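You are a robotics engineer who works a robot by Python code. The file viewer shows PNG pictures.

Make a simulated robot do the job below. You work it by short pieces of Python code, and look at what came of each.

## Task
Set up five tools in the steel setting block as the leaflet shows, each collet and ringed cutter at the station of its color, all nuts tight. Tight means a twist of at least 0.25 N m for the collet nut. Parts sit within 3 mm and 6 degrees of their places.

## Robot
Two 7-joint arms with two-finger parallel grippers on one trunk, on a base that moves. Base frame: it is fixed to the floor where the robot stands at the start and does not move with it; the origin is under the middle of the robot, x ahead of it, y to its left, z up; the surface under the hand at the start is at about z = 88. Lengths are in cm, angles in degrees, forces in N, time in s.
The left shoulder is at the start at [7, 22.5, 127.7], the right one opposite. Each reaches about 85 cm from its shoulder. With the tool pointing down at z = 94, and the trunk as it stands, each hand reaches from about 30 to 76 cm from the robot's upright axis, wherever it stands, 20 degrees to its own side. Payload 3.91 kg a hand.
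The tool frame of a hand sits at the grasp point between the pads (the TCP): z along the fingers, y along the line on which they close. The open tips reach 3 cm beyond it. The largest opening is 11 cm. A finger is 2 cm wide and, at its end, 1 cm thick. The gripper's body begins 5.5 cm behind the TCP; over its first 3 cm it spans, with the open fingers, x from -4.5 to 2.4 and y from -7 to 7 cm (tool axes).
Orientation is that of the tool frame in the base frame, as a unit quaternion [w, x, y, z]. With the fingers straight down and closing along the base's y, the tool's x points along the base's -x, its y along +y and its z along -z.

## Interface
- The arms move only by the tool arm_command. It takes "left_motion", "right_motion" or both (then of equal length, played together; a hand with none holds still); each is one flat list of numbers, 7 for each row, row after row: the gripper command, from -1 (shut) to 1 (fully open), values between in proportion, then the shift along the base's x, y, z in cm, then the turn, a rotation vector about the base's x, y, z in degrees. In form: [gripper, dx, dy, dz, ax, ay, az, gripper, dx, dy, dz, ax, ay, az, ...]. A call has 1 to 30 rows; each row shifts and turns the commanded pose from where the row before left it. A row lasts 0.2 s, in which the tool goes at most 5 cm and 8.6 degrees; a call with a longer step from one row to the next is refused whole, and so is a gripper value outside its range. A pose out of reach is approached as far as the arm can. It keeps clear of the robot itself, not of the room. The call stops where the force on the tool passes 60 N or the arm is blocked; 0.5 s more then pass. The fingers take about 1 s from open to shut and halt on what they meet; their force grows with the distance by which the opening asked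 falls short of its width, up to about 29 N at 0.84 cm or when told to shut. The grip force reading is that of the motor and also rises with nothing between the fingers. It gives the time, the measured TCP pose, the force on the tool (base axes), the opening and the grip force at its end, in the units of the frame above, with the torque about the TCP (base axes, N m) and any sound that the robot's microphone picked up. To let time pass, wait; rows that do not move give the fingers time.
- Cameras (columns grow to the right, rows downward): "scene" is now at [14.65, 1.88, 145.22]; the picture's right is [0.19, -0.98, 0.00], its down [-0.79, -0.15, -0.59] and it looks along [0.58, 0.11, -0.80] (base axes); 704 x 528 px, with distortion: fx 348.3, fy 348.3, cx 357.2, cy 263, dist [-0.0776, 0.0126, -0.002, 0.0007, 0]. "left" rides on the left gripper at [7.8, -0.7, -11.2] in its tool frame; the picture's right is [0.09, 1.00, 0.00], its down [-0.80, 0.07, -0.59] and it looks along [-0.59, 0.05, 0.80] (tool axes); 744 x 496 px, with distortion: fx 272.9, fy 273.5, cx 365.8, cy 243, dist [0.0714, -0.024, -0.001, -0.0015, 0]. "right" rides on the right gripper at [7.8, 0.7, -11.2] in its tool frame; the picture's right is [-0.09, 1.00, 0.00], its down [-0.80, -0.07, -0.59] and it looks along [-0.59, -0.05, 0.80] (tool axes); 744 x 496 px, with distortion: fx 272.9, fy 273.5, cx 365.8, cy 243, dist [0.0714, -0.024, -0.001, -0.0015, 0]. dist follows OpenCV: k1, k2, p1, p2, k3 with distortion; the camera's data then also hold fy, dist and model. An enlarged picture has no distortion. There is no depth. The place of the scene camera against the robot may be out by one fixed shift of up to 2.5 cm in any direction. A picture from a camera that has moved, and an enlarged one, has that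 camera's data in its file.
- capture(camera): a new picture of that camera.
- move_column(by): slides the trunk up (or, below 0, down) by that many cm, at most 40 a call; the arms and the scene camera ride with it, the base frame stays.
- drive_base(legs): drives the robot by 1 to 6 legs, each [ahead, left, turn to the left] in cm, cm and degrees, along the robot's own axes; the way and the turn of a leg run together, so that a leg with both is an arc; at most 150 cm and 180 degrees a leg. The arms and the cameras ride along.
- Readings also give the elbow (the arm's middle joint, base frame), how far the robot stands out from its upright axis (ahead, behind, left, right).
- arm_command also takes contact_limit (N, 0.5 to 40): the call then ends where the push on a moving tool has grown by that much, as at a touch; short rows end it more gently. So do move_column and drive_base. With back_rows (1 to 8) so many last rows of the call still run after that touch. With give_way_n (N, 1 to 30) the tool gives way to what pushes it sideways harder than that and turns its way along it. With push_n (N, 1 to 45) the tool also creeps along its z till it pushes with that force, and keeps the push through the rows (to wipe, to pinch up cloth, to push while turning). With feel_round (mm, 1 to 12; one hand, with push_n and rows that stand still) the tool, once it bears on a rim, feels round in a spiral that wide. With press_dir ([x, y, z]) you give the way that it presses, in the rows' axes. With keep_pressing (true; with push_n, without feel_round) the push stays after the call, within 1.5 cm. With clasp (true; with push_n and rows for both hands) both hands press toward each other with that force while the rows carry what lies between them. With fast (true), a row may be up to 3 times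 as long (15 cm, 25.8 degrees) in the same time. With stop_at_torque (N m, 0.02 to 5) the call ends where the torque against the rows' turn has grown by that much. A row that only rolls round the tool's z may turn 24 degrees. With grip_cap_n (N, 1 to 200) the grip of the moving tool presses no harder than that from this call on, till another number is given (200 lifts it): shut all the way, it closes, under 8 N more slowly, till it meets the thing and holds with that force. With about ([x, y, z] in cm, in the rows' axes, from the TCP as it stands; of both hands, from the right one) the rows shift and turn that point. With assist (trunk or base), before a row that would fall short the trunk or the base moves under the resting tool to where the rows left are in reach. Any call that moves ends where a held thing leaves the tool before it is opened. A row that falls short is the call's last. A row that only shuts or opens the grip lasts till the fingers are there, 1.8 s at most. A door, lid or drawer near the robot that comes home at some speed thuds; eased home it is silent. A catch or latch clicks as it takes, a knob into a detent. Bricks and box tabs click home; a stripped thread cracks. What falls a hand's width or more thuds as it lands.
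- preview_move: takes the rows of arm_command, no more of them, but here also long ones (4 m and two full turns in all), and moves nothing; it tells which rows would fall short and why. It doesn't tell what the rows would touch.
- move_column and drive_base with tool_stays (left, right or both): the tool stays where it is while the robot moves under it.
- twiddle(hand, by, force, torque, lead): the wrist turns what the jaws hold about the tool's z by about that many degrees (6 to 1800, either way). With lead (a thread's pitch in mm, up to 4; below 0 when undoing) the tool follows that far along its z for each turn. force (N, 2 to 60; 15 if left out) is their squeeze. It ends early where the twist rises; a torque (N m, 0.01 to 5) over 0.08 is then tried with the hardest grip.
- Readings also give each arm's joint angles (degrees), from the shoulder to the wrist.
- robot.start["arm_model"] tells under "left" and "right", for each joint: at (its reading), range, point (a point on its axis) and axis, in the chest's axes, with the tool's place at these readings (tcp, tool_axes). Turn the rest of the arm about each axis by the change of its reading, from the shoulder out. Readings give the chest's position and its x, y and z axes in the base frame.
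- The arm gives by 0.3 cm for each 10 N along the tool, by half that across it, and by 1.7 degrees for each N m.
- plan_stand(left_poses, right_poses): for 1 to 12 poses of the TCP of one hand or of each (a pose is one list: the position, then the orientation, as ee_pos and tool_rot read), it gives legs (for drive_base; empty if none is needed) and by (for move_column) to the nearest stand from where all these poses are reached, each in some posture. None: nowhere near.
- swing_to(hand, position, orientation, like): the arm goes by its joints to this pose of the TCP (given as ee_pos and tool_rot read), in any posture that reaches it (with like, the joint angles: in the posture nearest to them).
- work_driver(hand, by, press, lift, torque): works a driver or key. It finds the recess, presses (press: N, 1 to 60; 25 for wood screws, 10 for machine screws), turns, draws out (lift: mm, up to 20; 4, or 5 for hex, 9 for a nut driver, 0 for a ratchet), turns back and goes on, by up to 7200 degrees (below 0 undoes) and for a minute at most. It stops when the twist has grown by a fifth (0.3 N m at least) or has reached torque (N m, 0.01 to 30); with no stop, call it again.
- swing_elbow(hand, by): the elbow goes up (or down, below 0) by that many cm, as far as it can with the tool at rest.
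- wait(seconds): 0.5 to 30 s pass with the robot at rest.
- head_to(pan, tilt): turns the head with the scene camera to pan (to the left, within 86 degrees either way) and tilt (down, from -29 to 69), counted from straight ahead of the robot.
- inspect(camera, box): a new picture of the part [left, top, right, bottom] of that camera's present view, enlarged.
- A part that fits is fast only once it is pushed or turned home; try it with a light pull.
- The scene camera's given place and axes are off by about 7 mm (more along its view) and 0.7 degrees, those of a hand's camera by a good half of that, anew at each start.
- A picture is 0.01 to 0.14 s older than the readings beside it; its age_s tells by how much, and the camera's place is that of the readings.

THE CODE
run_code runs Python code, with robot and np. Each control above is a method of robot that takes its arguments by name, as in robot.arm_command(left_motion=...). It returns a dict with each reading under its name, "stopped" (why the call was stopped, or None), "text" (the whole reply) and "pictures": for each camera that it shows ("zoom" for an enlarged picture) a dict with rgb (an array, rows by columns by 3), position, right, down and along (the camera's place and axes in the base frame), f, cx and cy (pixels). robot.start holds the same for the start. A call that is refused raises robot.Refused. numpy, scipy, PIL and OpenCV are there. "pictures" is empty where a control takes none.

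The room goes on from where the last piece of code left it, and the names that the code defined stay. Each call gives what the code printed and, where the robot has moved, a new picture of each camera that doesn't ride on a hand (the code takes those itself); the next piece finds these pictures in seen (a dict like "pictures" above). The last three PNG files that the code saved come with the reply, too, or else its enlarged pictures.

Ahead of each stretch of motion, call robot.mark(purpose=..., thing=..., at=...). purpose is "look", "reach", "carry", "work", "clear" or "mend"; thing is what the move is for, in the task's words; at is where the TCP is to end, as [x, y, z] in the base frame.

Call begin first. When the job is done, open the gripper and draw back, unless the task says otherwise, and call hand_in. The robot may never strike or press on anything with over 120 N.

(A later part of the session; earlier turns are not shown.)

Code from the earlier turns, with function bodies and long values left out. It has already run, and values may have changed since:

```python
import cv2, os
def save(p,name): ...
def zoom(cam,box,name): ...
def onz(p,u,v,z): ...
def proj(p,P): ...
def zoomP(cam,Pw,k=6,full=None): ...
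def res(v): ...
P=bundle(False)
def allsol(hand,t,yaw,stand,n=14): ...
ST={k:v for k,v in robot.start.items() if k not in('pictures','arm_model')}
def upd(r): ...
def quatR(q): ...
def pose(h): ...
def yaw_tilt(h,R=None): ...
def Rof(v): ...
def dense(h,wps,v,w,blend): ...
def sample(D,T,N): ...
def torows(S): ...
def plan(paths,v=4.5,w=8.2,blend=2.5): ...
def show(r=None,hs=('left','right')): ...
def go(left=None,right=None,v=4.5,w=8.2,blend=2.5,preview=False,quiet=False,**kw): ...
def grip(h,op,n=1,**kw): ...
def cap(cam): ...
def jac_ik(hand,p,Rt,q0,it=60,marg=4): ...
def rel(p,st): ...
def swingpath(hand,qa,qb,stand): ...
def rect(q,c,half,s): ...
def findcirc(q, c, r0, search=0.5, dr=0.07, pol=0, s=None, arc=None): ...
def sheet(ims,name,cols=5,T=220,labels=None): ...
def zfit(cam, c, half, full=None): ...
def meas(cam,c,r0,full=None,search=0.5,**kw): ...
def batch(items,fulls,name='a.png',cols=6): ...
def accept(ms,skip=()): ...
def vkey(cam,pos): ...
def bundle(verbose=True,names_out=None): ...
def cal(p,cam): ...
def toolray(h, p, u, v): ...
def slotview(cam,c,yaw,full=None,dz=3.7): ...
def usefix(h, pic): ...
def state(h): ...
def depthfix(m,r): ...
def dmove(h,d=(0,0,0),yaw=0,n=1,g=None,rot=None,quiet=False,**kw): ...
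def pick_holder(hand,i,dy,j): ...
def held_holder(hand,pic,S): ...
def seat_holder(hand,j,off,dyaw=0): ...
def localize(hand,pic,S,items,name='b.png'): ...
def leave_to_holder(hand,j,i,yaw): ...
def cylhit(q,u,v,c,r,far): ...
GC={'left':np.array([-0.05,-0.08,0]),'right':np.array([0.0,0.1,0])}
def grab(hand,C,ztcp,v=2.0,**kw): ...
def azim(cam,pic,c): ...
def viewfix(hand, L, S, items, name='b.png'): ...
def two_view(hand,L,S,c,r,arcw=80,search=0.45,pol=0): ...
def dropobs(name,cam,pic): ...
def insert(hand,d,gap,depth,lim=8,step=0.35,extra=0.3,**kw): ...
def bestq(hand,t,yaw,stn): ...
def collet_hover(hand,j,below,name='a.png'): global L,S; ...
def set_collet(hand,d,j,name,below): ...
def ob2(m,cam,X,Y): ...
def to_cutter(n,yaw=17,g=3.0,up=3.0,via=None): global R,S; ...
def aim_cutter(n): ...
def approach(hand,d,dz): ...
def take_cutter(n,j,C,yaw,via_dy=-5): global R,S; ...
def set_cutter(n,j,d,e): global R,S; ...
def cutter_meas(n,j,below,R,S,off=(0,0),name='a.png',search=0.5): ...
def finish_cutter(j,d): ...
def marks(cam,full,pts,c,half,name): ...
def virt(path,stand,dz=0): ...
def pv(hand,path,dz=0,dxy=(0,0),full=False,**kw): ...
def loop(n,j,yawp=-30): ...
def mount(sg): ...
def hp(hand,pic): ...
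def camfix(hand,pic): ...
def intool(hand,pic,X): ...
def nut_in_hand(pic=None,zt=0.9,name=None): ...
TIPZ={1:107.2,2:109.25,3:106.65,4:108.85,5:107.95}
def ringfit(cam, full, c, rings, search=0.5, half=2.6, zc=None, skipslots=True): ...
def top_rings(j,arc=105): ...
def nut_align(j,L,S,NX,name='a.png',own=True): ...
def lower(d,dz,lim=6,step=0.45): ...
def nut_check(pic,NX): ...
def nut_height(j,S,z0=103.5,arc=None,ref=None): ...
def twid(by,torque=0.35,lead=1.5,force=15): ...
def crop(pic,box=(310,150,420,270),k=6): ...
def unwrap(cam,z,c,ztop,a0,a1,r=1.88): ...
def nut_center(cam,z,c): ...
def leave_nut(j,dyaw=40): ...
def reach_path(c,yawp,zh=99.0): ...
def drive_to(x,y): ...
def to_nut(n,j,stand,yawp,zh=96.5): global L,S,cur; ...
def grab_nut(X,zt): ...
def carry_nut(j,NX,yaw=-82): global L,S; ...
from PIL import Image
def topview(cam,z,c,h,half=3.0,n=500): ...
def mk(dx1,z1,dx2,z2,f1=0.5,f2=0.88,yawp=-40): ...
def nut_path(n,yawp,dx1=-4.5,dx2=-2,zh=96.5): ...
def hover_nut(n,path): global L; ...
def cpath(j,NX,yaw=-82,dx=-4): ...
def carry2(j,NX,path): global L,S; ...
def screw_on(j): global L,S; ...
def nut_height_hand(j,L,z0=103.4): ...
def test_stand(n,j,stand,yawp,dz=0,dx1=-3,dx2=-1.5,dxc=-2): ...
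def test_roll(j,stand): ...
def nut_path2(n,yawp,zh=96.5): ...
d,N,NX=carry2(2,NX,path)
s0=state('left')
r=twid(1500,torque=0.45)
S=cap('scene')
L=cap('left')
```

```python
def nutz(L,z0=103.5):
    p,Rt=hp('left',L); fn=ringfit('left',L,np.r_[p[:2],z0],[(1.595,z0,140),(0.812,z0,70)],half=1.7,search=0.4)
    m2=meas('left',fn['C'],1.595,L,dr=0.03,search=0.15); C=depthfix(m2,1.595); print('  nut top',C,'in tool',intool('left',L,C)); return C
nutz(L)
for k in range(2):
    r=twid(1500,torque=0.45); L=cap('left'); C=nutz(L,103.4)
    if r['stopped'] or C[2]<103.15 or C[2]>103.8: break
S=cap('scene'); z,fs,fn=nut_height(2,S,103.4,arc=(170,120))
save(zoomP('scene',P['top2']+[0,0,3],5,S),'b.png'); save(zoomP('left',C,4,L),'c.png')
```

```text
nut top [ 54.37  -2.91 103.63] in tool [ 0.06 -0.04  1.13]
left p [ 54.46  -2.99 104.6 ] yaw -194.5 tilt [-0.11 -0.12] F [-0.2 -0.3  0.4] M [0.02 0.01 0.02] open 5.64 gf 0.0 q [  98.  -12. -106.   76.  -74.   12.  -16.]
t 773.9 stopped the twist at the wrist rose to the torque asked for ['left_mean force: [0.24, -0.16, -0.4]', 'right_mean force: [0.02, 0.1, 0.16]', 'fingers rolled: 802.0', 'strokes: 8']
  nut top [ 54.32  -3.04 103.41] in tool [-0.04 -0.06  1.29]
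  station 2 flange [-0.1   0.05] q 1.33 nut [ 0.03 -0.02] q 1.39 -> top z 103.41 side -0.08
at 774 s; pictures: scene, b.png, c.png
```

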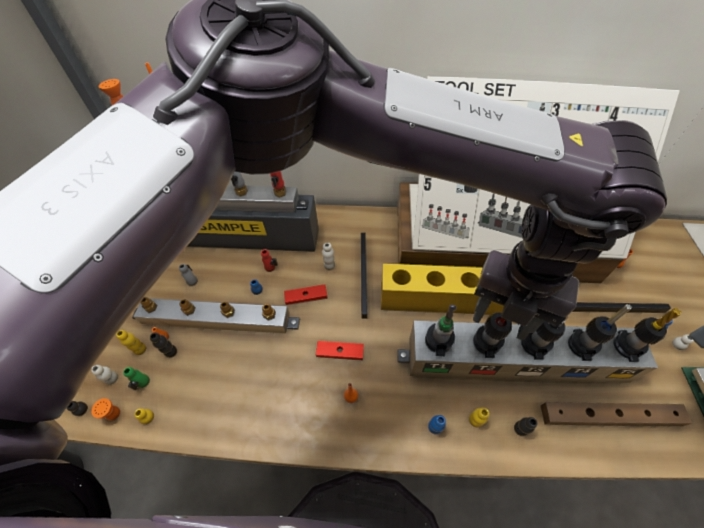

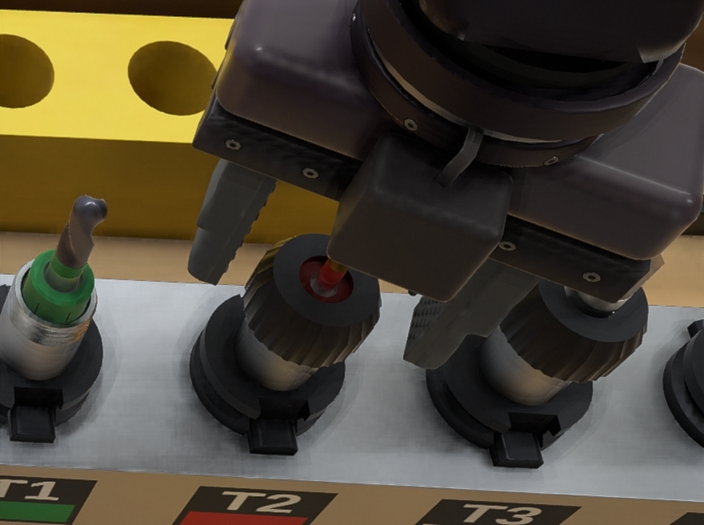

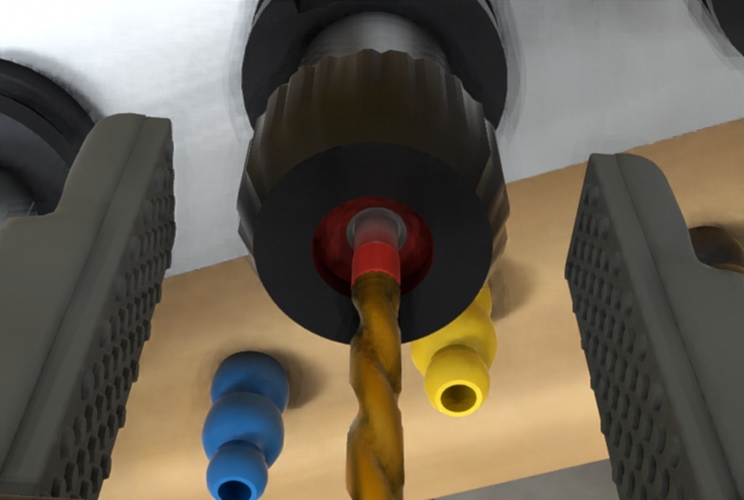

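```python
S1=seen['scene']; 
s0=state('left'); y0=s0[3]; c=P['nutD']; yawp=-40
path=[dict(p=s0[:3]+[0,0,3.0],g=5.4,v=3,b=0.5),dict(p=[s0[0],s0[1],114.3],yaw=y0+10,b=1.2),dict(p=[s0[0]-1,s0[1]+8,115],yaw=y0+35,b=4),dict(p=[55,38,113.5],yaw=y0+(yawp-y0)*0.62,b=8),dict(p=[58,c[1]-12,107],yaw=y0+(yawp-y0)*0.92,b=6),dict(p=[c[0]-0.8,c[1]-0.8,101.0],yaw=yawp,g=5.1,b=2),dict(p=[c[0],c[1],96.5],v=3)]
t=pv('left',path+[dict(p=[c[0],c[1],91.7])])
Sx=plan({'left':path},4.5,8.2,2.5)['left']; print(len(Sx)); print(np.round(Sx[:12,:4],1))
print([k for k in P.keys()])
z=zoomP('scene',np.array([68,68.7,95]),4); 
qz=cal(z,'scene')
im=np.ascontiguousarray(z['rgb']).astype(np.uint8).copy()
for W in [[68,68.7,88.4],[68,68.7,98.4],list(P['nutD'])]:
    u,v=proj(qz,np.array(W,float))[0]; cv2.circle(im,(int(u),int(v)),4,(255,0,255),1)
Image.fromarray(im).save('a.png')
```

```text
25 rows; every row is in reach
25
[[  54.5   -3.   104.6 -194.5]
 [  54.5   -3.   106.4 -194.5]
 [  54.5   -3.   110.3 -190.5]
 [  54.4   -2.5  114.2 -183.3]
 [  54.1    0.   114.6 -175.1]
 [  53.8    2.7  114.8 -167. ]
 [  53.6    5.8  114.9 -158.8]
 [  53.7    9.8  114.8 -150.7]
 [  53.9   14.2  114.6 -142.5]
 [  54.1   18.6  114.4 -134.4]
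 [  54.3   23.   114.2 -126.2]
 [  54.5   27.5  114.  -118.1]]
['T1', 'T2', 'T3', 'T4', 'T5', 'bluecol', 'greencol', 'hold1', 'hold2', 'hold3', 'hold4', 'hold5', 'nutA', 'redbar1', 'redbar2', 'redcol', 'tabscrew', 'whitecol', 'yelcut', 'top4', 'yelcol', 'top5', 'top3', 'top2', 'top1', 'col2', 'nutC', 'nutD', 'nutB', 'yelcolC', 'col1', 'col3', 'col4', 'col5', 'nutE']
at 774 s; pictures: scene, a.png
```

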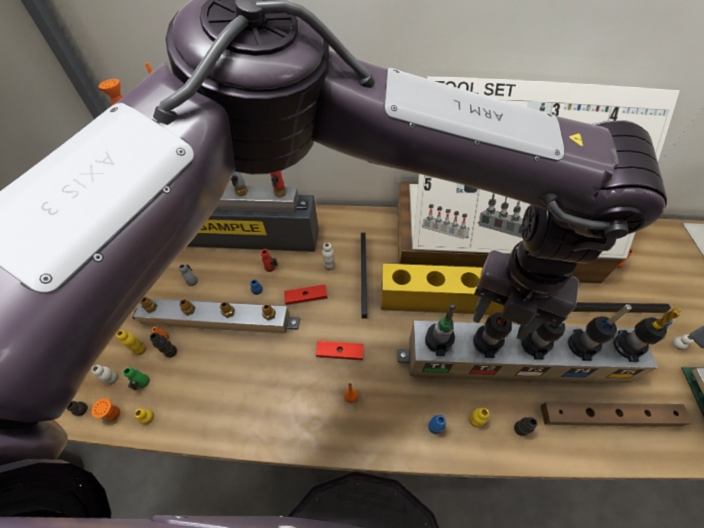

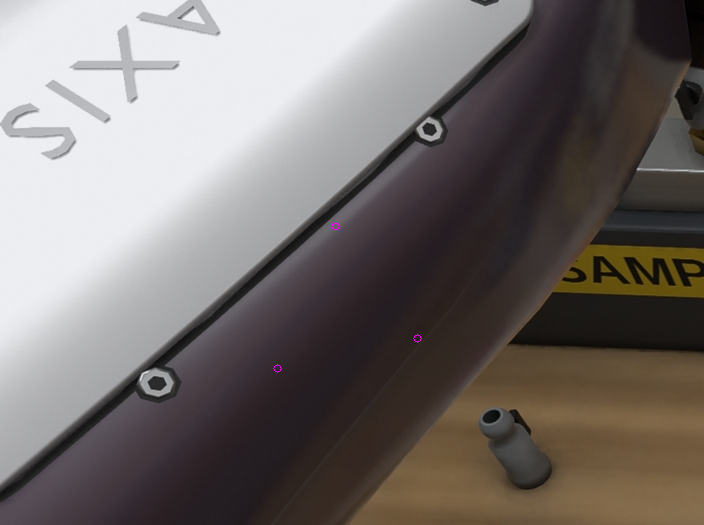

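```python
robot.mark(purpose='clear',thing='collet nut at T2',at=[s0[0]-0.3,s0[1]+2,114.5])
r=go(left=[path[0],path[1],dict(p=[s0[0]-0.3,s0[1]+2,114.8],yaw=y0+19)])
if not r['stopped']:
    robot.mark(purpose='reach',thing='collet nut for T1',at=[c[0],c[1],91.8])
    X=hover_nut('nutD',path[3:]); print(X)
    S=cap('scene'); save(zoomP('scene',np.array([65,71,97]),4,S),'b.png')
```

```text
left p [ 54.12  -1.1  114.75] yaw -175.5 tilt [-0.04 -0.23] F [ 1.  -0.3 -0.7] M [0.02 0.03 0.02] open 5.37 gf 0.0 q [ 117.   -8. -106.   85.  -72.   27.    8.]
t 775.4 stopped None ["left joints allow a turn about the tool's z of: [130.0, -170.0]"]
   22 rows; every row is in reach
left p [62.87 74.07 96.38] yaw -39.9 tilt [ 0.09 -0.03] F [0.7 0.9 0.3] M [-0.01 -0.04  0.01] open 5.07 gf 0.1 q [  81.   44. -137.   19.  -58.   46.   41.]
t 780.4 stopped None ["left joints allow a turn about the tool's z of: [220.0, -130.0]"]
[62.27 73.59 90.8 ] 0.8133754897611977 1.5948952852582028 [62.27 73.59 90.8 ] in tool [-0.01 -0.66  5.62] [-0.01 -0.66  5.61]
[-0.01 -0.66  5.62]
at 780 s; pictures: scene, c.png, a.png, b.png
```

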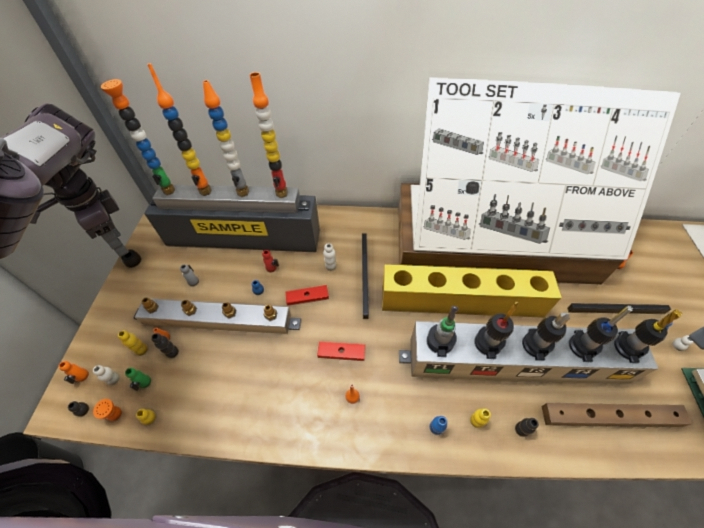

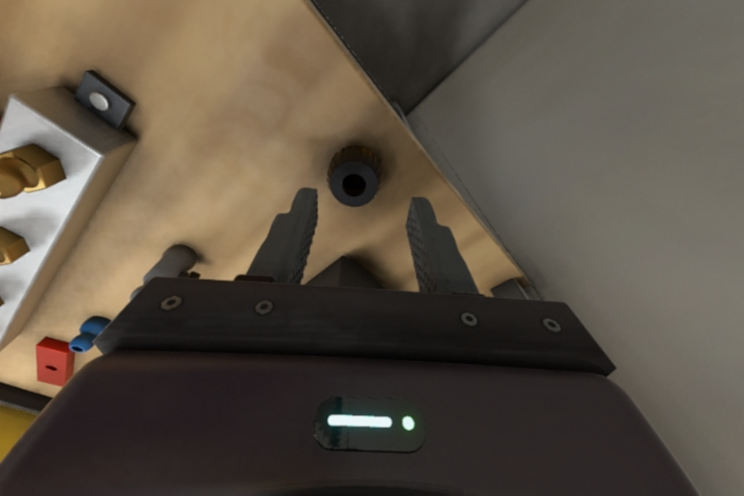

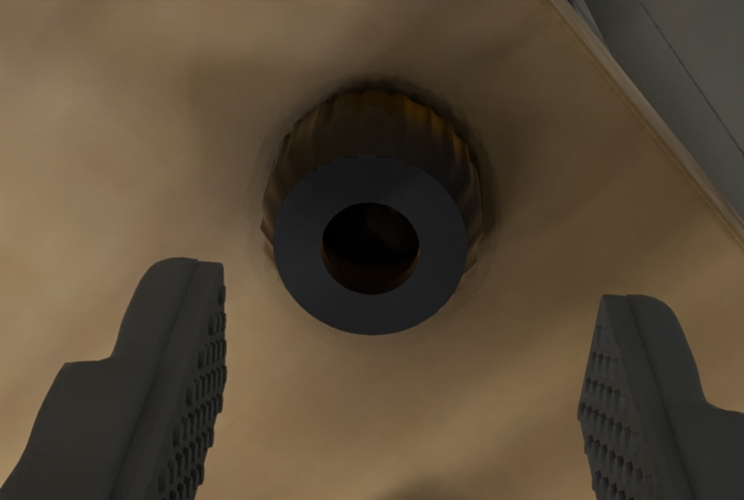

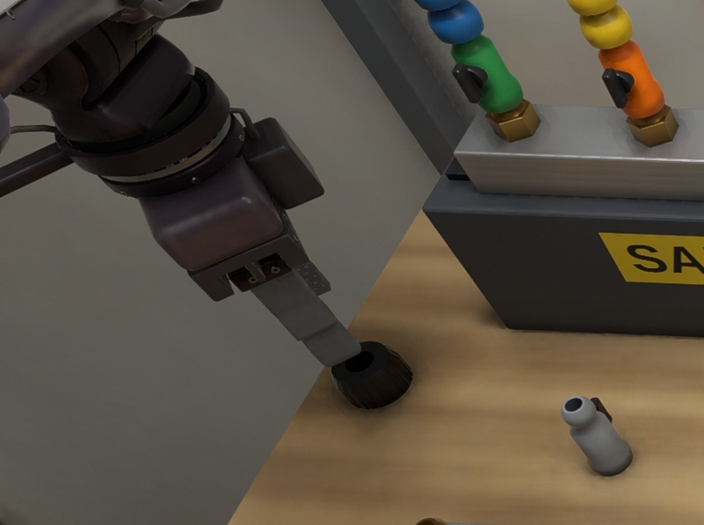

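```python
q=cal(L,'left'); W=onz(q,344,257,88.4); tc=intool('left',L,W)-[0.06,-0.66,0]; print(W,tc)
R_=pose('left')[1]; dd=R_@(np.array(X)-GC['left']-[0,0,1.0]); print(dd)
t=robot.preview_move(left_motion=[0,float(dd[0]),float(dd[1]),float(dd[2]/2),0,0,0,0,0,0,float(dd[2]/2),0,0,0])['text']; print(t)
if 'every row' in t and tc[0]<-5.8:
    NX=grab_nut(X,1.0); print(NX)
    s0=state('left'); T=P['top1']; yaw=-82; zh=TIPZ[1]+1.2+2.4+NX[2]
    path=[dict(p=s0[:3]+[0,0,4],v=2.0,b=0.8),dict(p=s0[:3]+[-2,-1,9],b=3),dict(p=[56,s0[1]-20,108],b=6),dict(p=[T[0]-0.5,T[1]+18,113.5],yaw=yaw+5,b=5),dict(p=[T[0]-0.3,T[1]+2.0,113.2],yaw=yaw,b=1.5),dict(p=[T[0],T[1],zh],v=2.5)]
    t=pv('left',path+[dict(p=[T[0],T[1],104.2])],v=4)
```

```text
[68.21 68.02 88.4 ] [-8.2  -0.48  8.  ]
[-0.46 -0.45 -4.62]
every row is in reach
left p [62.22 73.19 91.99] yaw -40.0 tilt [0.02 0.04] F [0.  0.4 0.7] M [-0.02  0.    0.01] open 3.66 gf 28.7 q [  74.   42. -135.   17.  -53.   45.   45.]
t 783.6 stopped None ['left_mean force: [-0.34, 0.15, 0.08]', 'right_mean force: [0.15, -0.37, -0.35]', "left joints allow a turn about the tool's z of: [230.0, -130.0]"]
 nut top in tool [ 0.06 -0.02  1.1 ] by outer edge [ 0.04 -0.02  1.12] r 0.806 1.592
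[ 0.06 -0.02  1.1 ]
   24 rows; every row is in reach
at 784 s; pictures: scene, a.png
```

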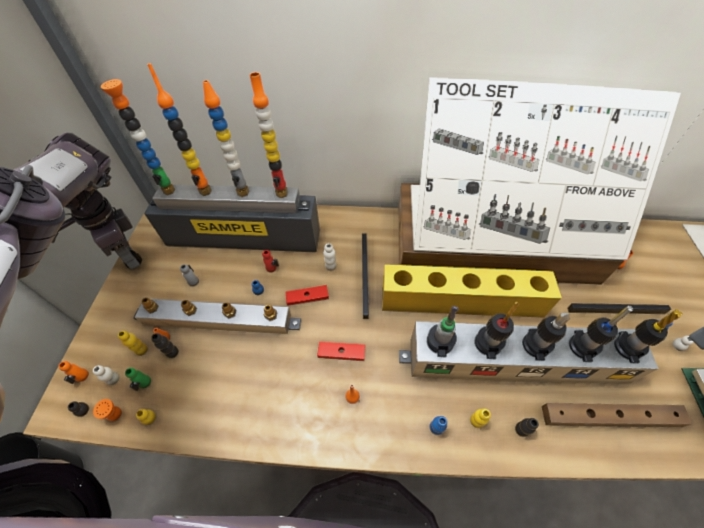

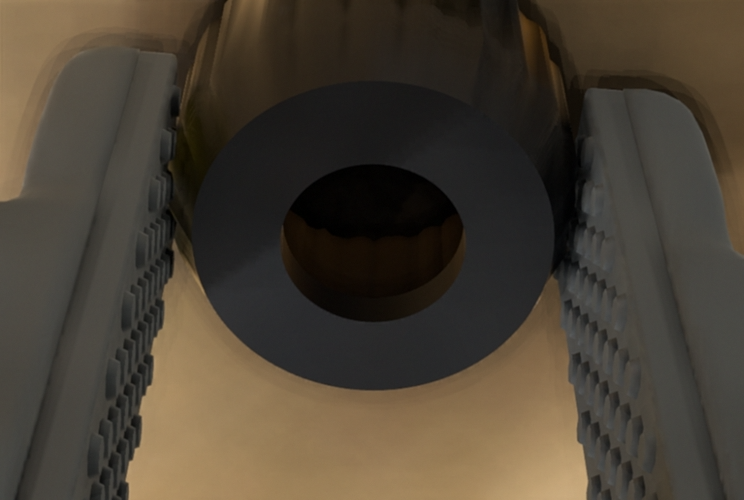

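```python
d,N,NX=carry2(1,NX,path)
save(zoomP('scene',P['top1']+[0,0,5],6,S),'a.png')
```

```text
left p [ 53.02   4.99 111.73] yaw -82.0 tilt [ 0.16 -0.02] F [-0.1 -0.9 -1. ] M [-0.01 -0.02  0.  ] open 3.66 gf 29.3 q [ 114.    2. -108.   98.  -70.   22.  103.]
t 789.2 stopped None ["left joints allow a turn about the tool's z of: [210.0, -70.0]"]
 nut top in tool [ 0.05 -0.02  1.12] by outer edge [ 0.03 -0.02  1.14] r 0.812 1.592
  hand fit [-0.1   0.12] q 1.34
  nut by hand [ 53.05   4.97 110.72] shift [ 0.09 -0.1   0.04]
  scene fit [-0.08  0.  ] q 1.38 nut by scene [ 53.06   4.95 110.72] q 1.40
 nut [ 53.05   4.96 110.72] DELTA holder [ 0.13  0.01 -8.99] collet [0.15 0.  ] tilt [ 0.31 -0.08]
at 789 s; pictures: scene, b.png, c.png, a.png
```

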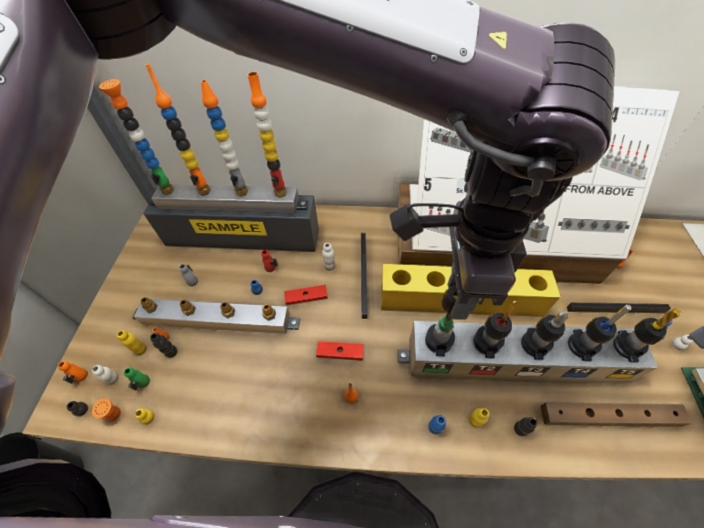

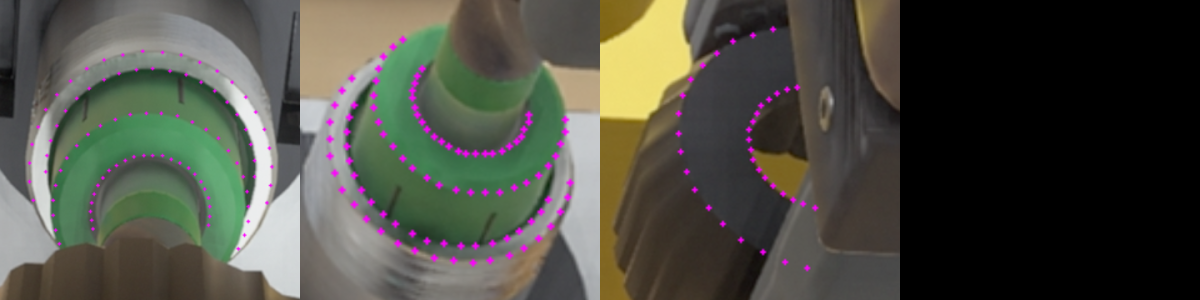

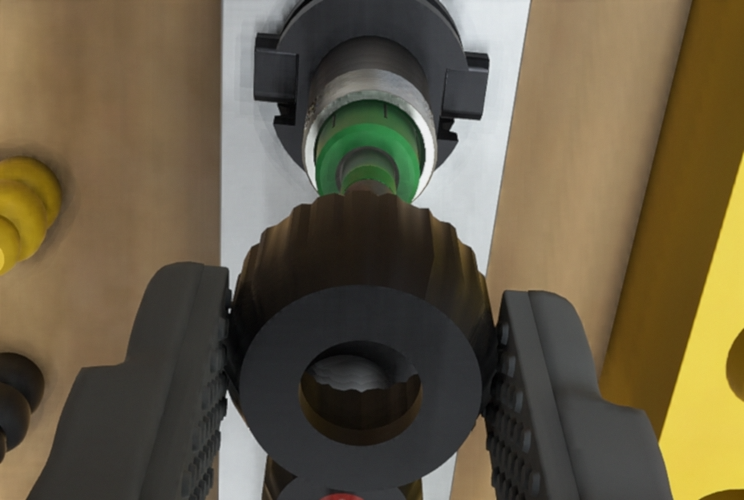

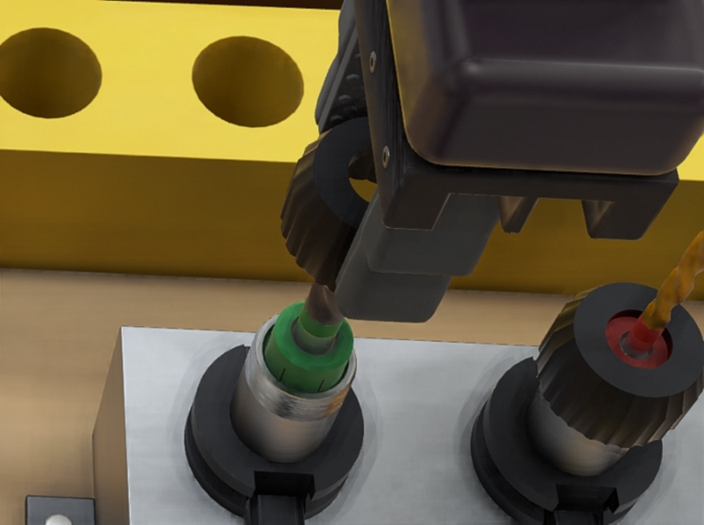

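```python
L0=L
r=lower((0.13,0.0), N[2]-106.0)
L=cap('left');S=cap('scene'); nut_check(L,NX); d,N=nut_align(1,L,S,NX)
T=P['top1']
for pic in (L0,L):
    f1=ringfit('left',pic,T+[-0.1,0.1,0],[(2.29,98.05,55)],half=2.6,search=0.12)
    f2=ringfit('left',pic,T+[-0.1,0.1,0],[(1.29,100.45,70)],half=2.0,search=0.2)
    p,Rt=hp('left',pic); print('flange',f1['C'],f1['q'],'thread foot',f2['C'],f2['q'],'nut',p+Rt@NX)
sheet([f1['ov'],f2['ov']],'b.png',2,400); save(zoomP('left',N-[0,0,2],4,L),'c.png')
```

```text
left p [ 53.29   5.08 107.24] yaw -82.0 tilt [ 0.16 -0.02] F [-0.5  0.1 -0.5] M [ 0.   -0.05  0.04] open 3.66 gf 28.9 q [ 110.    1. -113.   97.  -66.   17.  103.]
t 791.8 stopped None ["left joints allow a turn about the tool's z of: [180.0, -70.0]"]
 went down 4.49 of 4.72
  nut shift in the grip [0. 0. 0.] q 2.29
  nut by hand [ 53.1    5.04 106.09] shift [0. 0. 0.]
  scene fit [-0.12 -0.01] q 1.28 nut by scene [ 53.3    4.93 106.09] q 1.26
 nut [ 53.23   4.96 106.19] DELTA holder [-0.05  0.02 -4.46] collet [-0.03  0.01] tilt [0.29 0.03]
flange [53.    5.19 98.05] 1.4174224642105864 thread foot [ 53.05   5.08 100.45] 1.5512949135232998 nut [ 52.96   5.07 110.68]
flange [53.02  5.2  98.05] 1.3500453147831886 thread foot [ 53.05   5.08 100.45] 1.3887900863252127 nut [ 53.1    5.04 106.09]
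at 792 s; pictures: scene, a.png, b.png, c.png
```

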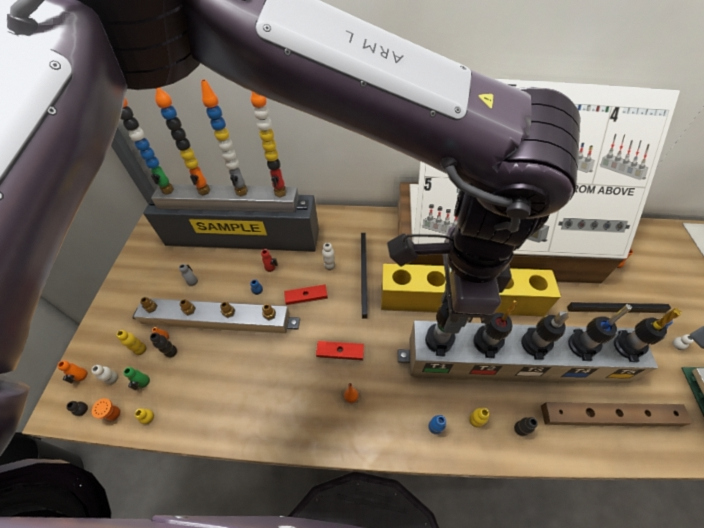

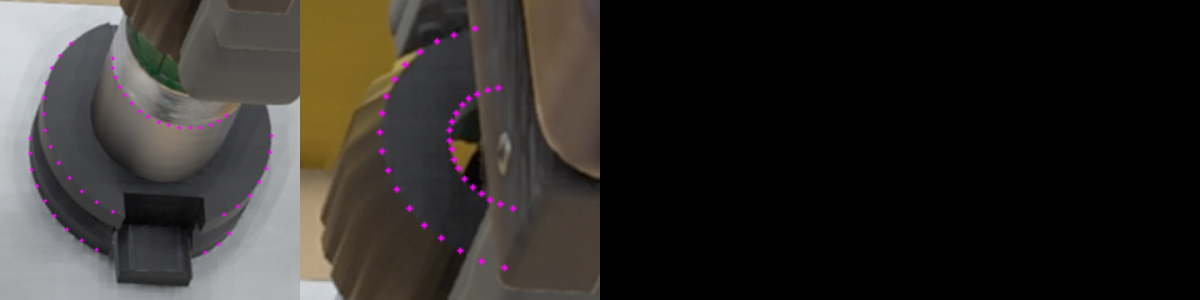

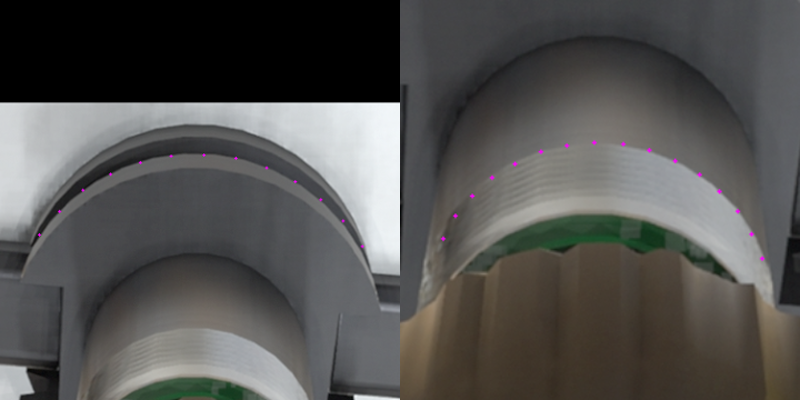

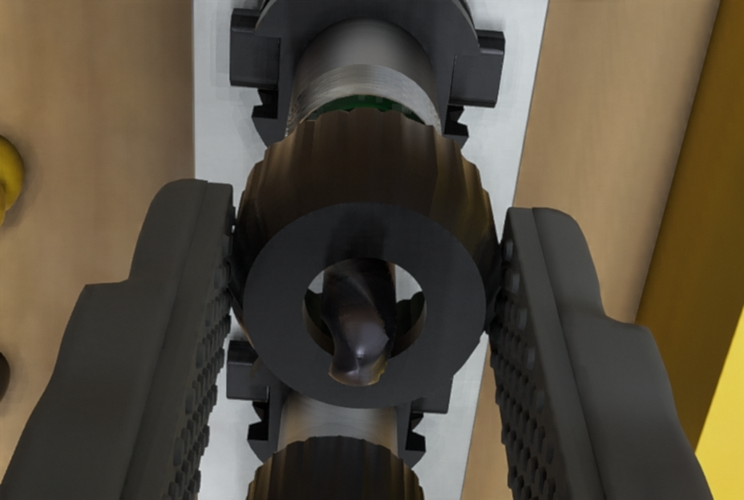

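```python
r=lower((-0.04,0.02),2.8,lim=5,step=0.3)
L=cap('left');S=cap('scene'); nut_check(L,NX); d,N=nut_align(1,L,S,NX)
f1=ringfit('left',L,T+[-0.15,0.22,0],[(2.29,98.05,55)],half=2.6,search=0.12); p,Rt=hp('left',L); print('flange',f1['C'],f1['q'],'nut',p+Rt@NX)
save(zoomP('scene',P['top1']+[0,0,3],5,S),'b.png'); save(zoomP('left',N-[0,0,2],4,L),'c.png')
```

```text
left p [ 53.25   4.98 104.94] yaw -82.0 tilt [0.19 0.01] F [-0.4  0.6  0. ] M [ 0.04  0.   -0.03] open 3.66 gf 28.8 q [ 107.   -0. -114.   96.  -65.   15.  103.]
t 794.0 stopped stopped in row 9 (left hand): the force on the tool changed by as much as was asked; the commanded pose now lies on the row's line, as far along as the tool got ["left joints allow a turn about the tool's z of: [180.0, -70.0]", "stopped in row 9 (left hand): the force on the tool changed by as much as was asked; the commanded pose now lies on the row's line, as far along as the tool got"]
 went down 2.30 of 2.80
  nut shift in the grip [ 0.02 -0.    0.  ] q 2.21
  nut by hand [ 53.12   5.02 103.89] shift [0. 0. 0.]
  scene fit [-0.14 -0.  ] q 1.41 nut by scene [ 53.19   4.98 103.89] q 1.20
 nut [ 53.17   4.99 103.92] DELTA holder [ 0.01 -0.02 -2.19] collet [ 0.03 -0.03] tilt [ 0.43 -0.03]
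flange [53.09  5.16 98.05] 1.6326285285372244 nut [ 53.12   5.02 103.89]
at 794 s; pictures: scene, a.png, b.png, c.png
```

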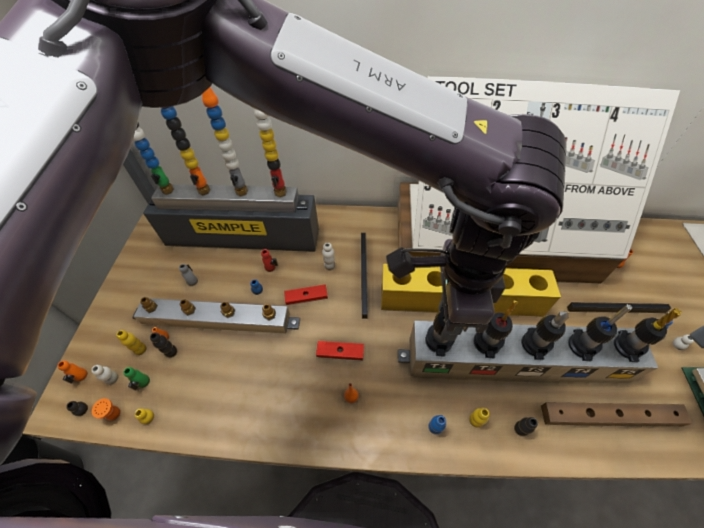

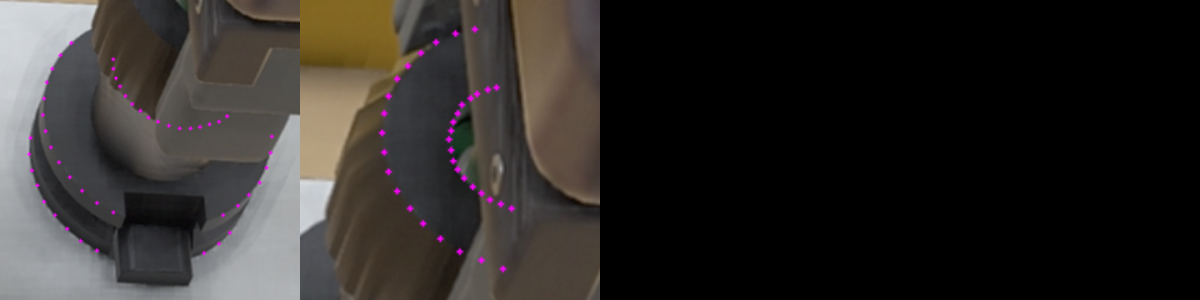

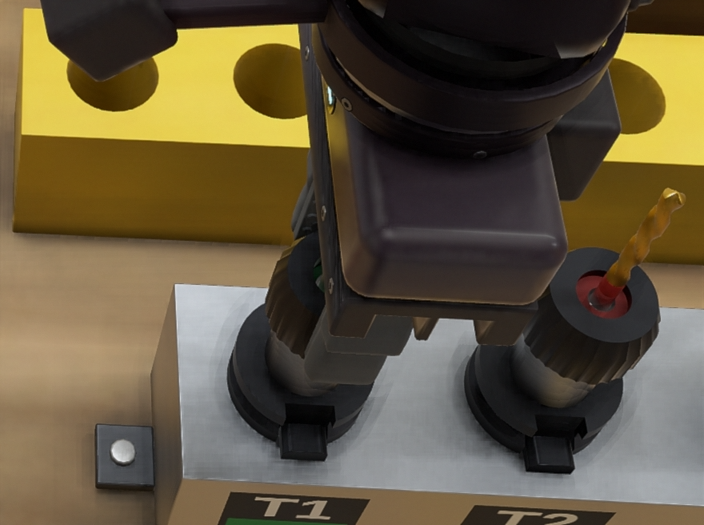

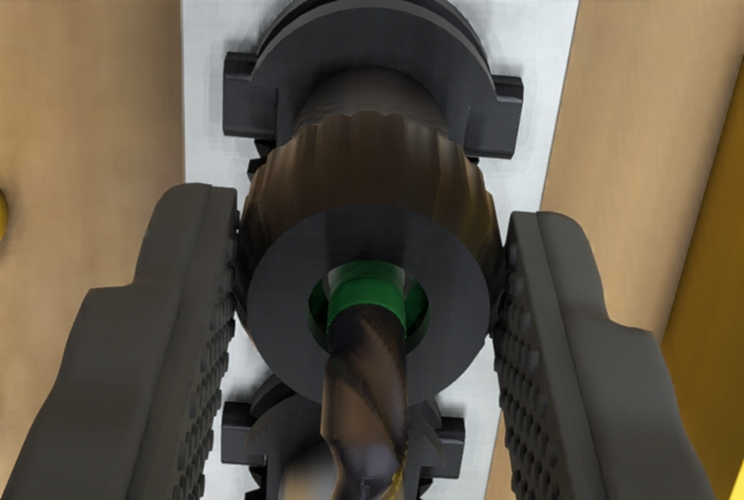

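```python
s0=state('left'); robot.mark(purpose='work',thing='collet nut at T1',at=[s0[0],s0[1],s0[2]-0.4])
for k in range(3):
    r=twid(1500,torque=0.45); L=cap('left'); C=nutz(L,103.45)
    if r['stopped'] or C[2]<103.15 or C[2]>103.8: break
S=cap('scene'); z,fs,fn=nut_height(1,S,103.4,arc=(170,120))
save(zoomP('scene',P['top1']+[0,0,3],5,S),'b.png'); save(zoomP('left',C,4,L),'c.png')
```

```text
left p [ 53.38   5.06 104.62] yaw -232.1 tilt [-0.12  0.16] F [-0.5  0.3 -0.2] M [-0.01 -0.02  0.02] open 5.54 gf 0.1 q [ 100.    3. -108.   94.  -71.    9.  -51.]
t 856.2 stopped None ['left_mean force: [-0.06, 0.12, -0.27]', 'right_mean force: [-0.12, 0.17, -0.07]', 'fingers rolled: 1050.0', 'strokes: 7']
  nut top [ 53.12   4.93 103.37] in tool [-0.03  0.08  1.27]
left p [ 53.13   4.87 104.46] yaw -281.0 tilt [-0.19  0.02] F [ 0.2 -0.9 -0.8] M [0.03 0.03 0.01] open 5.64 gf 0.1 q [ 102.    2. -110.   95.  -69.   10.  -99.]
t 883.4 stopped the twist at the wrist rose to the torque asked for ['left_mean force: [0.0, -0.26, -0.01]', 'right_mean force: [-0.1, -0.09, 0.16]', 'fingers rolled: 229.0', 'strokes: 4']
  nut top [ 53.3    4.96 103.31] in tool [ 0.02 -0.04  1.28]
  station 1 flange [-0.07 -0.07] q 1.30 nut [ 0.48 -0.07] q 1.01 -> top z 104.14 side 0.00
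at 883 s; pictures: scene, b.png, c.png
```

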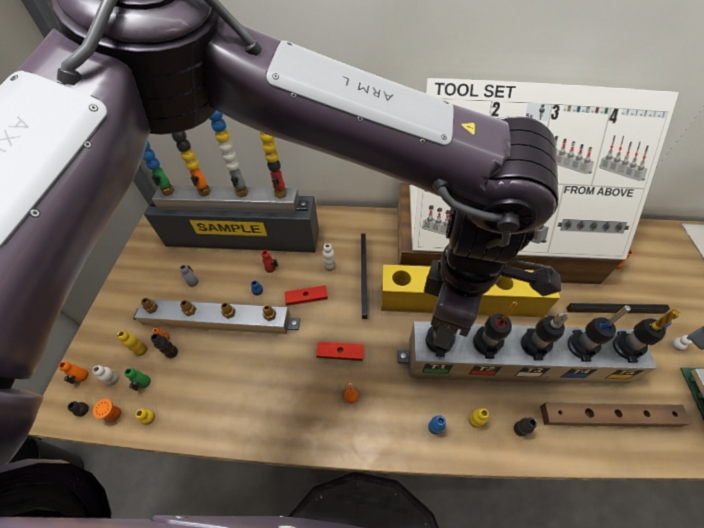

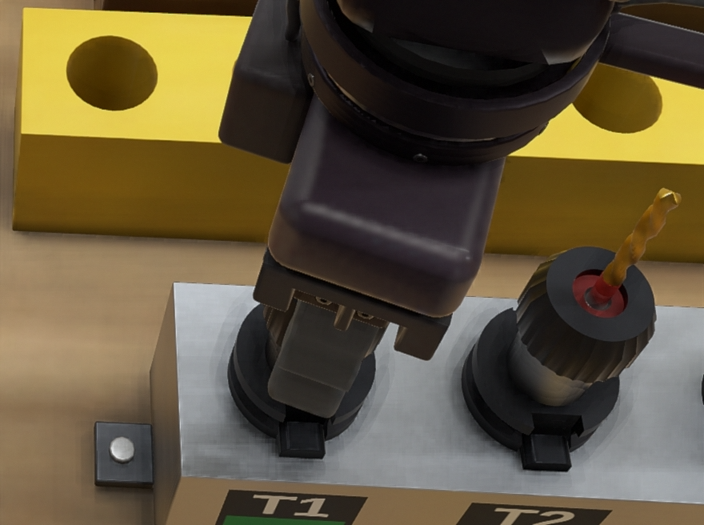

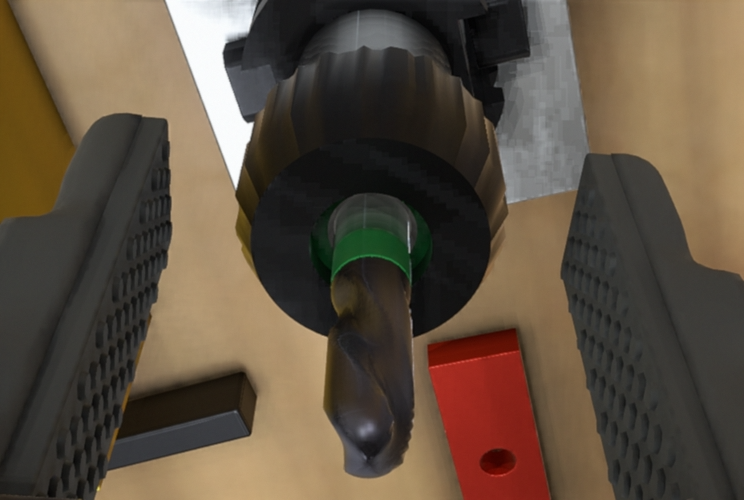

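```python
s0=state('left'); sr=state('right'); y0=s0[3]
lp=[dict(p=s0[:3]+[0,0,3.0],g=5.6,v=3,b=0.5),dict(p=[s0[0],s0[1],113.5],yaw=y0+15,b=1.5),dict(p=[s0[0]-1,s0[1]+10,117],yaw=y0+60,b=4),dict(p=[53,32,118],yaw=y0+130,g=8)]
rp=[dict(p=[sr[0]-2,sr[1]-7,121],g=8)]
t1=pv('left',lp); t2=pv('right',rp)
if 'every row' in t1 and 'every row' in t2:
    robot.mark(purpose='clear',thing='finished tools in the setting block',at=[53,32,118])
    r=go(left=lp,right=rp)
    S=cap('scene')
    for j in range(1,6): nut_height(j,S,103.38,arc=(170,120))
    save(zoomP('scene',P['top3']+[0,0,0],2.4,S),'a.png'); save(zoomP('scene',(P['top1']+P['top2'])/2+[0,0,1],6,S),'b.png'); save(zoomP('scene',P['top4']+[0,0,1],5,S),'c.png')
```

```text
18 rows; every row is in reach
   3 rows; right hand would fall short: row 1, 2, 3 (row 1: joint 3, 5 at its end (1 is at the shoulder); short by 2.4 cm and 0.0 degrees; an
at 883 s; pictures: scene
```

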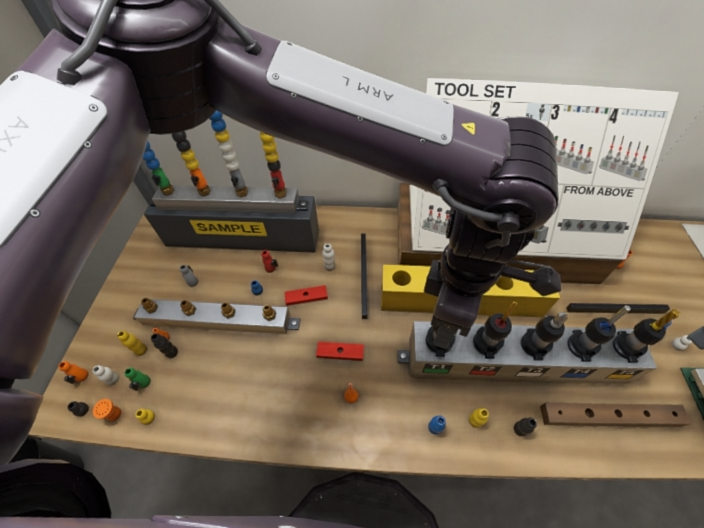

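```python
print(sr)
for dd in [(0,-12,0),(2,-14,1),(3,-14,2),(0,-16,-1),(4,-12,2),(0,-18,0)]:
    print(dd); pv('right',[dict(p=sr[:3]+dd,g=8)])
S=cap('scene'); save(cap('right'),'a.png')
```

```text
[ 52.37 -25.95 115.71  35.02   0.03  -0.09   6.  ]
(0, -12, 0)
   4 rows; right hand would fall short: row 1, 2, 3, 4 (row 1: joint 3, 5 at its end (1 is at the shoulder); short by 1.8 cm and 0.0 degrees;
(2, -14, 1)
   5 rows; right hand would fall short: row 1, 2, 3, 4, 5 (row 1: joint 3, 5 at its end (1 is at the shoulder); short by 1.5 cm and 0.0 degre
(3, -14, 2)
   5 rows; right hand would fall short: row 1, 2, 3, 4, 5 (row 1: joint 3, 5 at its end (1 is at the shoulder); short by 1.5 cm and 0.0 degre
(0, -16, -1)
   5 rows; right hand would fall short: row 1, 2, 3, 4, 5 (row 1: joint 3, 5 at its end (1 is at the shoulder); short by 1.8 cm and 0.0 degre
(4, -12, 2)
   4 rows; right hand would fall short: row 1, 2, 3, 4 (row 1: joint 3, 5 at its end (1 is at the shoulder); short by 1.6 cm and 0.0 degrees;
(0, -18, 0)
   5 rows; right hand would fall short: row 1, 2, 3, 4, 5 (row 1: joint 3, 5 at its end (1 is at the shoulder); short by 2.2 cm and 0.0 degre
at 883 s; pictures: scene, a.png
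```

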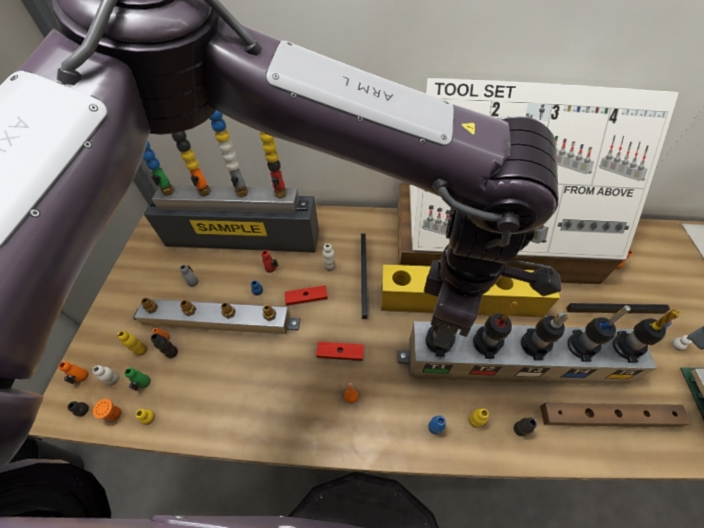

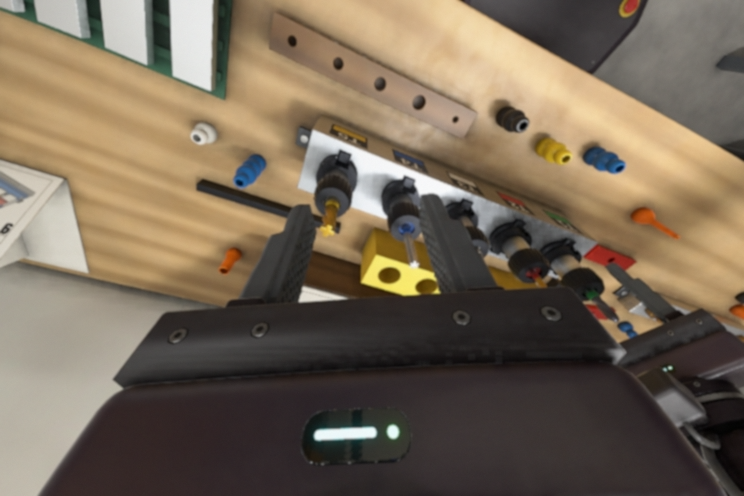

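```python
robot.mark(purpose='clear',thing='finished tools in the setting block',at=[53,32,118])
r=go(left=lp)
S=cap('scene')
for j in range(1,6): nut_height(j,S,103.38,arc=(170,120))
save(zoomP('scene',P['top3']+[0,0,0],2.4,S),'a.png'); save(zoomP('scene',(P['top1']+P['top2'])/2+[0,0,1],6,S),'b.png'); save(zoomP('scene',P['top4']+[0,0,1],4.5,S),'c.png')
```

```text
left p [ 53.18  32.1  118.18] yaw -150.7 tilt [ 0.11 -0.07] F [-0.7  0.6 -0.8] M [0. 0. 0.] open 8.03 gf 0.0 q [ 137.   48. -126.  122.  -76.   25.    6.]
t 887.5 stopped None ["left joints allow a turn about the tool's z of: [180.0, -160.0]"]
  station 1 flange [-0.07 -0.09] q 1.44 nut [ 0.04 -0.01] q 1.44 -> top z 103.37 side -0.07
  station 2 flange [-0.11  0.02] q 1.42 nut [ 0.04 -0.01] q 1.50 -> top z 103.40 side -0.06
  station 3 flange [-0.12  0.04] q 1.37 nut [ 0.04 -0.02] q 1.40 -> top z 103.42 side -0.07
  station 4 flange [-0.17  0.02] q 1.27 nut [ 0.04 -0.03] q 1.34 -> top z 103.43 side -0.08
  station 5 flange [-0.13  0.03] q 1.37 nut [ 0.05 -0.05] q 1.34 -> top z 103.45 side -0.07
at 887 s; pictures: scene, a.png, b.png, c.png
```

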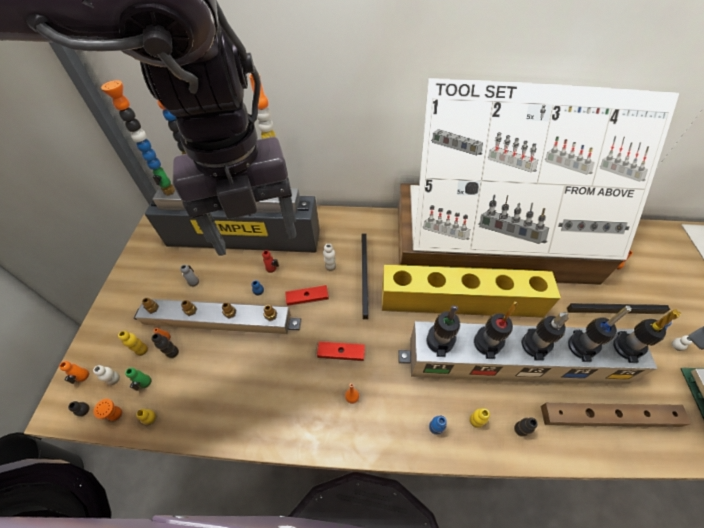

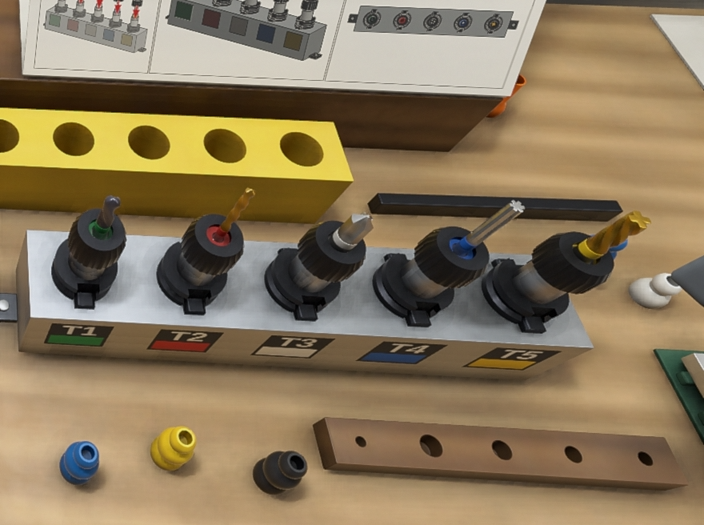

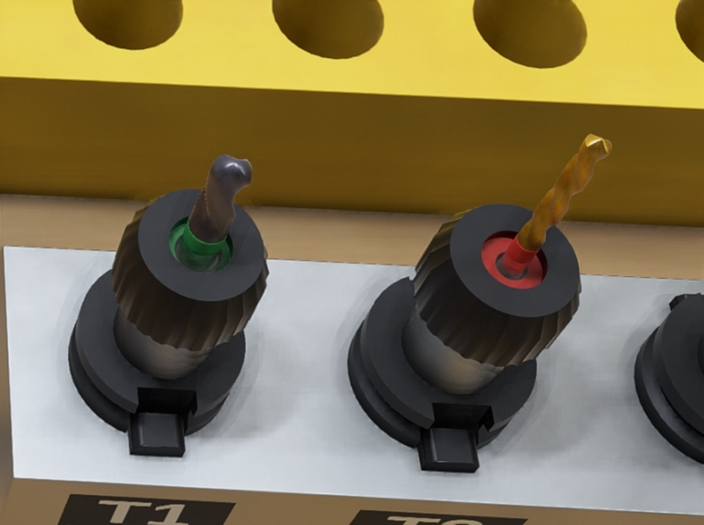

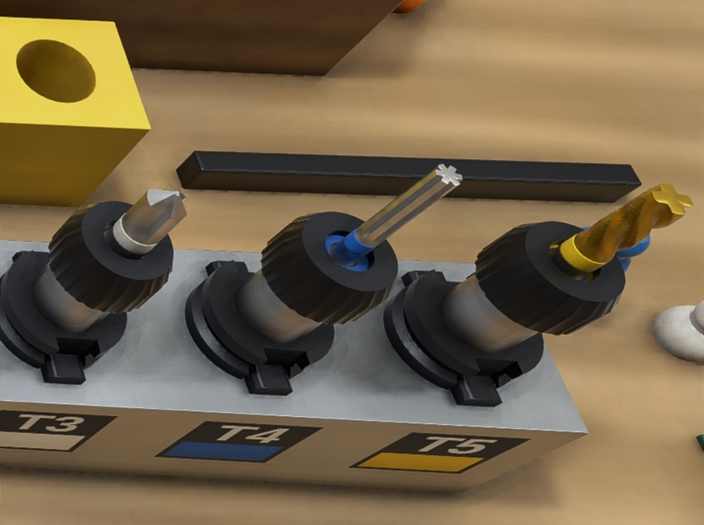

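```python
save(zoom('scene',[410,165,650,265],'a.png') if False else robot.inspect(camera='scene',box=[410,130,650,310])['pictures']['zoom'],'a.png')
sr=state('right'); robot.mark(purpose='clear',thing='finished tools in the setting block',at=[sr[0]-12,sr[1],sr[2]])
r=upd(robot.drive_base(legs=[[-12,0,0]])); print(r['stopped'],ST['robot x, y, heading'],state('left'),state('right'))
S=cap('scene'); save(zoomP('scene',P['top3']+[0,0,0],2.8,S),'b.png')
Image.fromarray(np.asarray(robot.start['pictures']['scene']['rgb']).astype(np.uint8)).save('c.png')
```

```text
None [0.73, 10.24, 0.6] [  41.31   32.15  118.13 -150.82    0.17   -0.1     8.  ] [ 40.62 -25.92 115.64  35.28   0.     0.     6.  ]
at 889 s; pictures: scene, a.png, b.png, c.png
```

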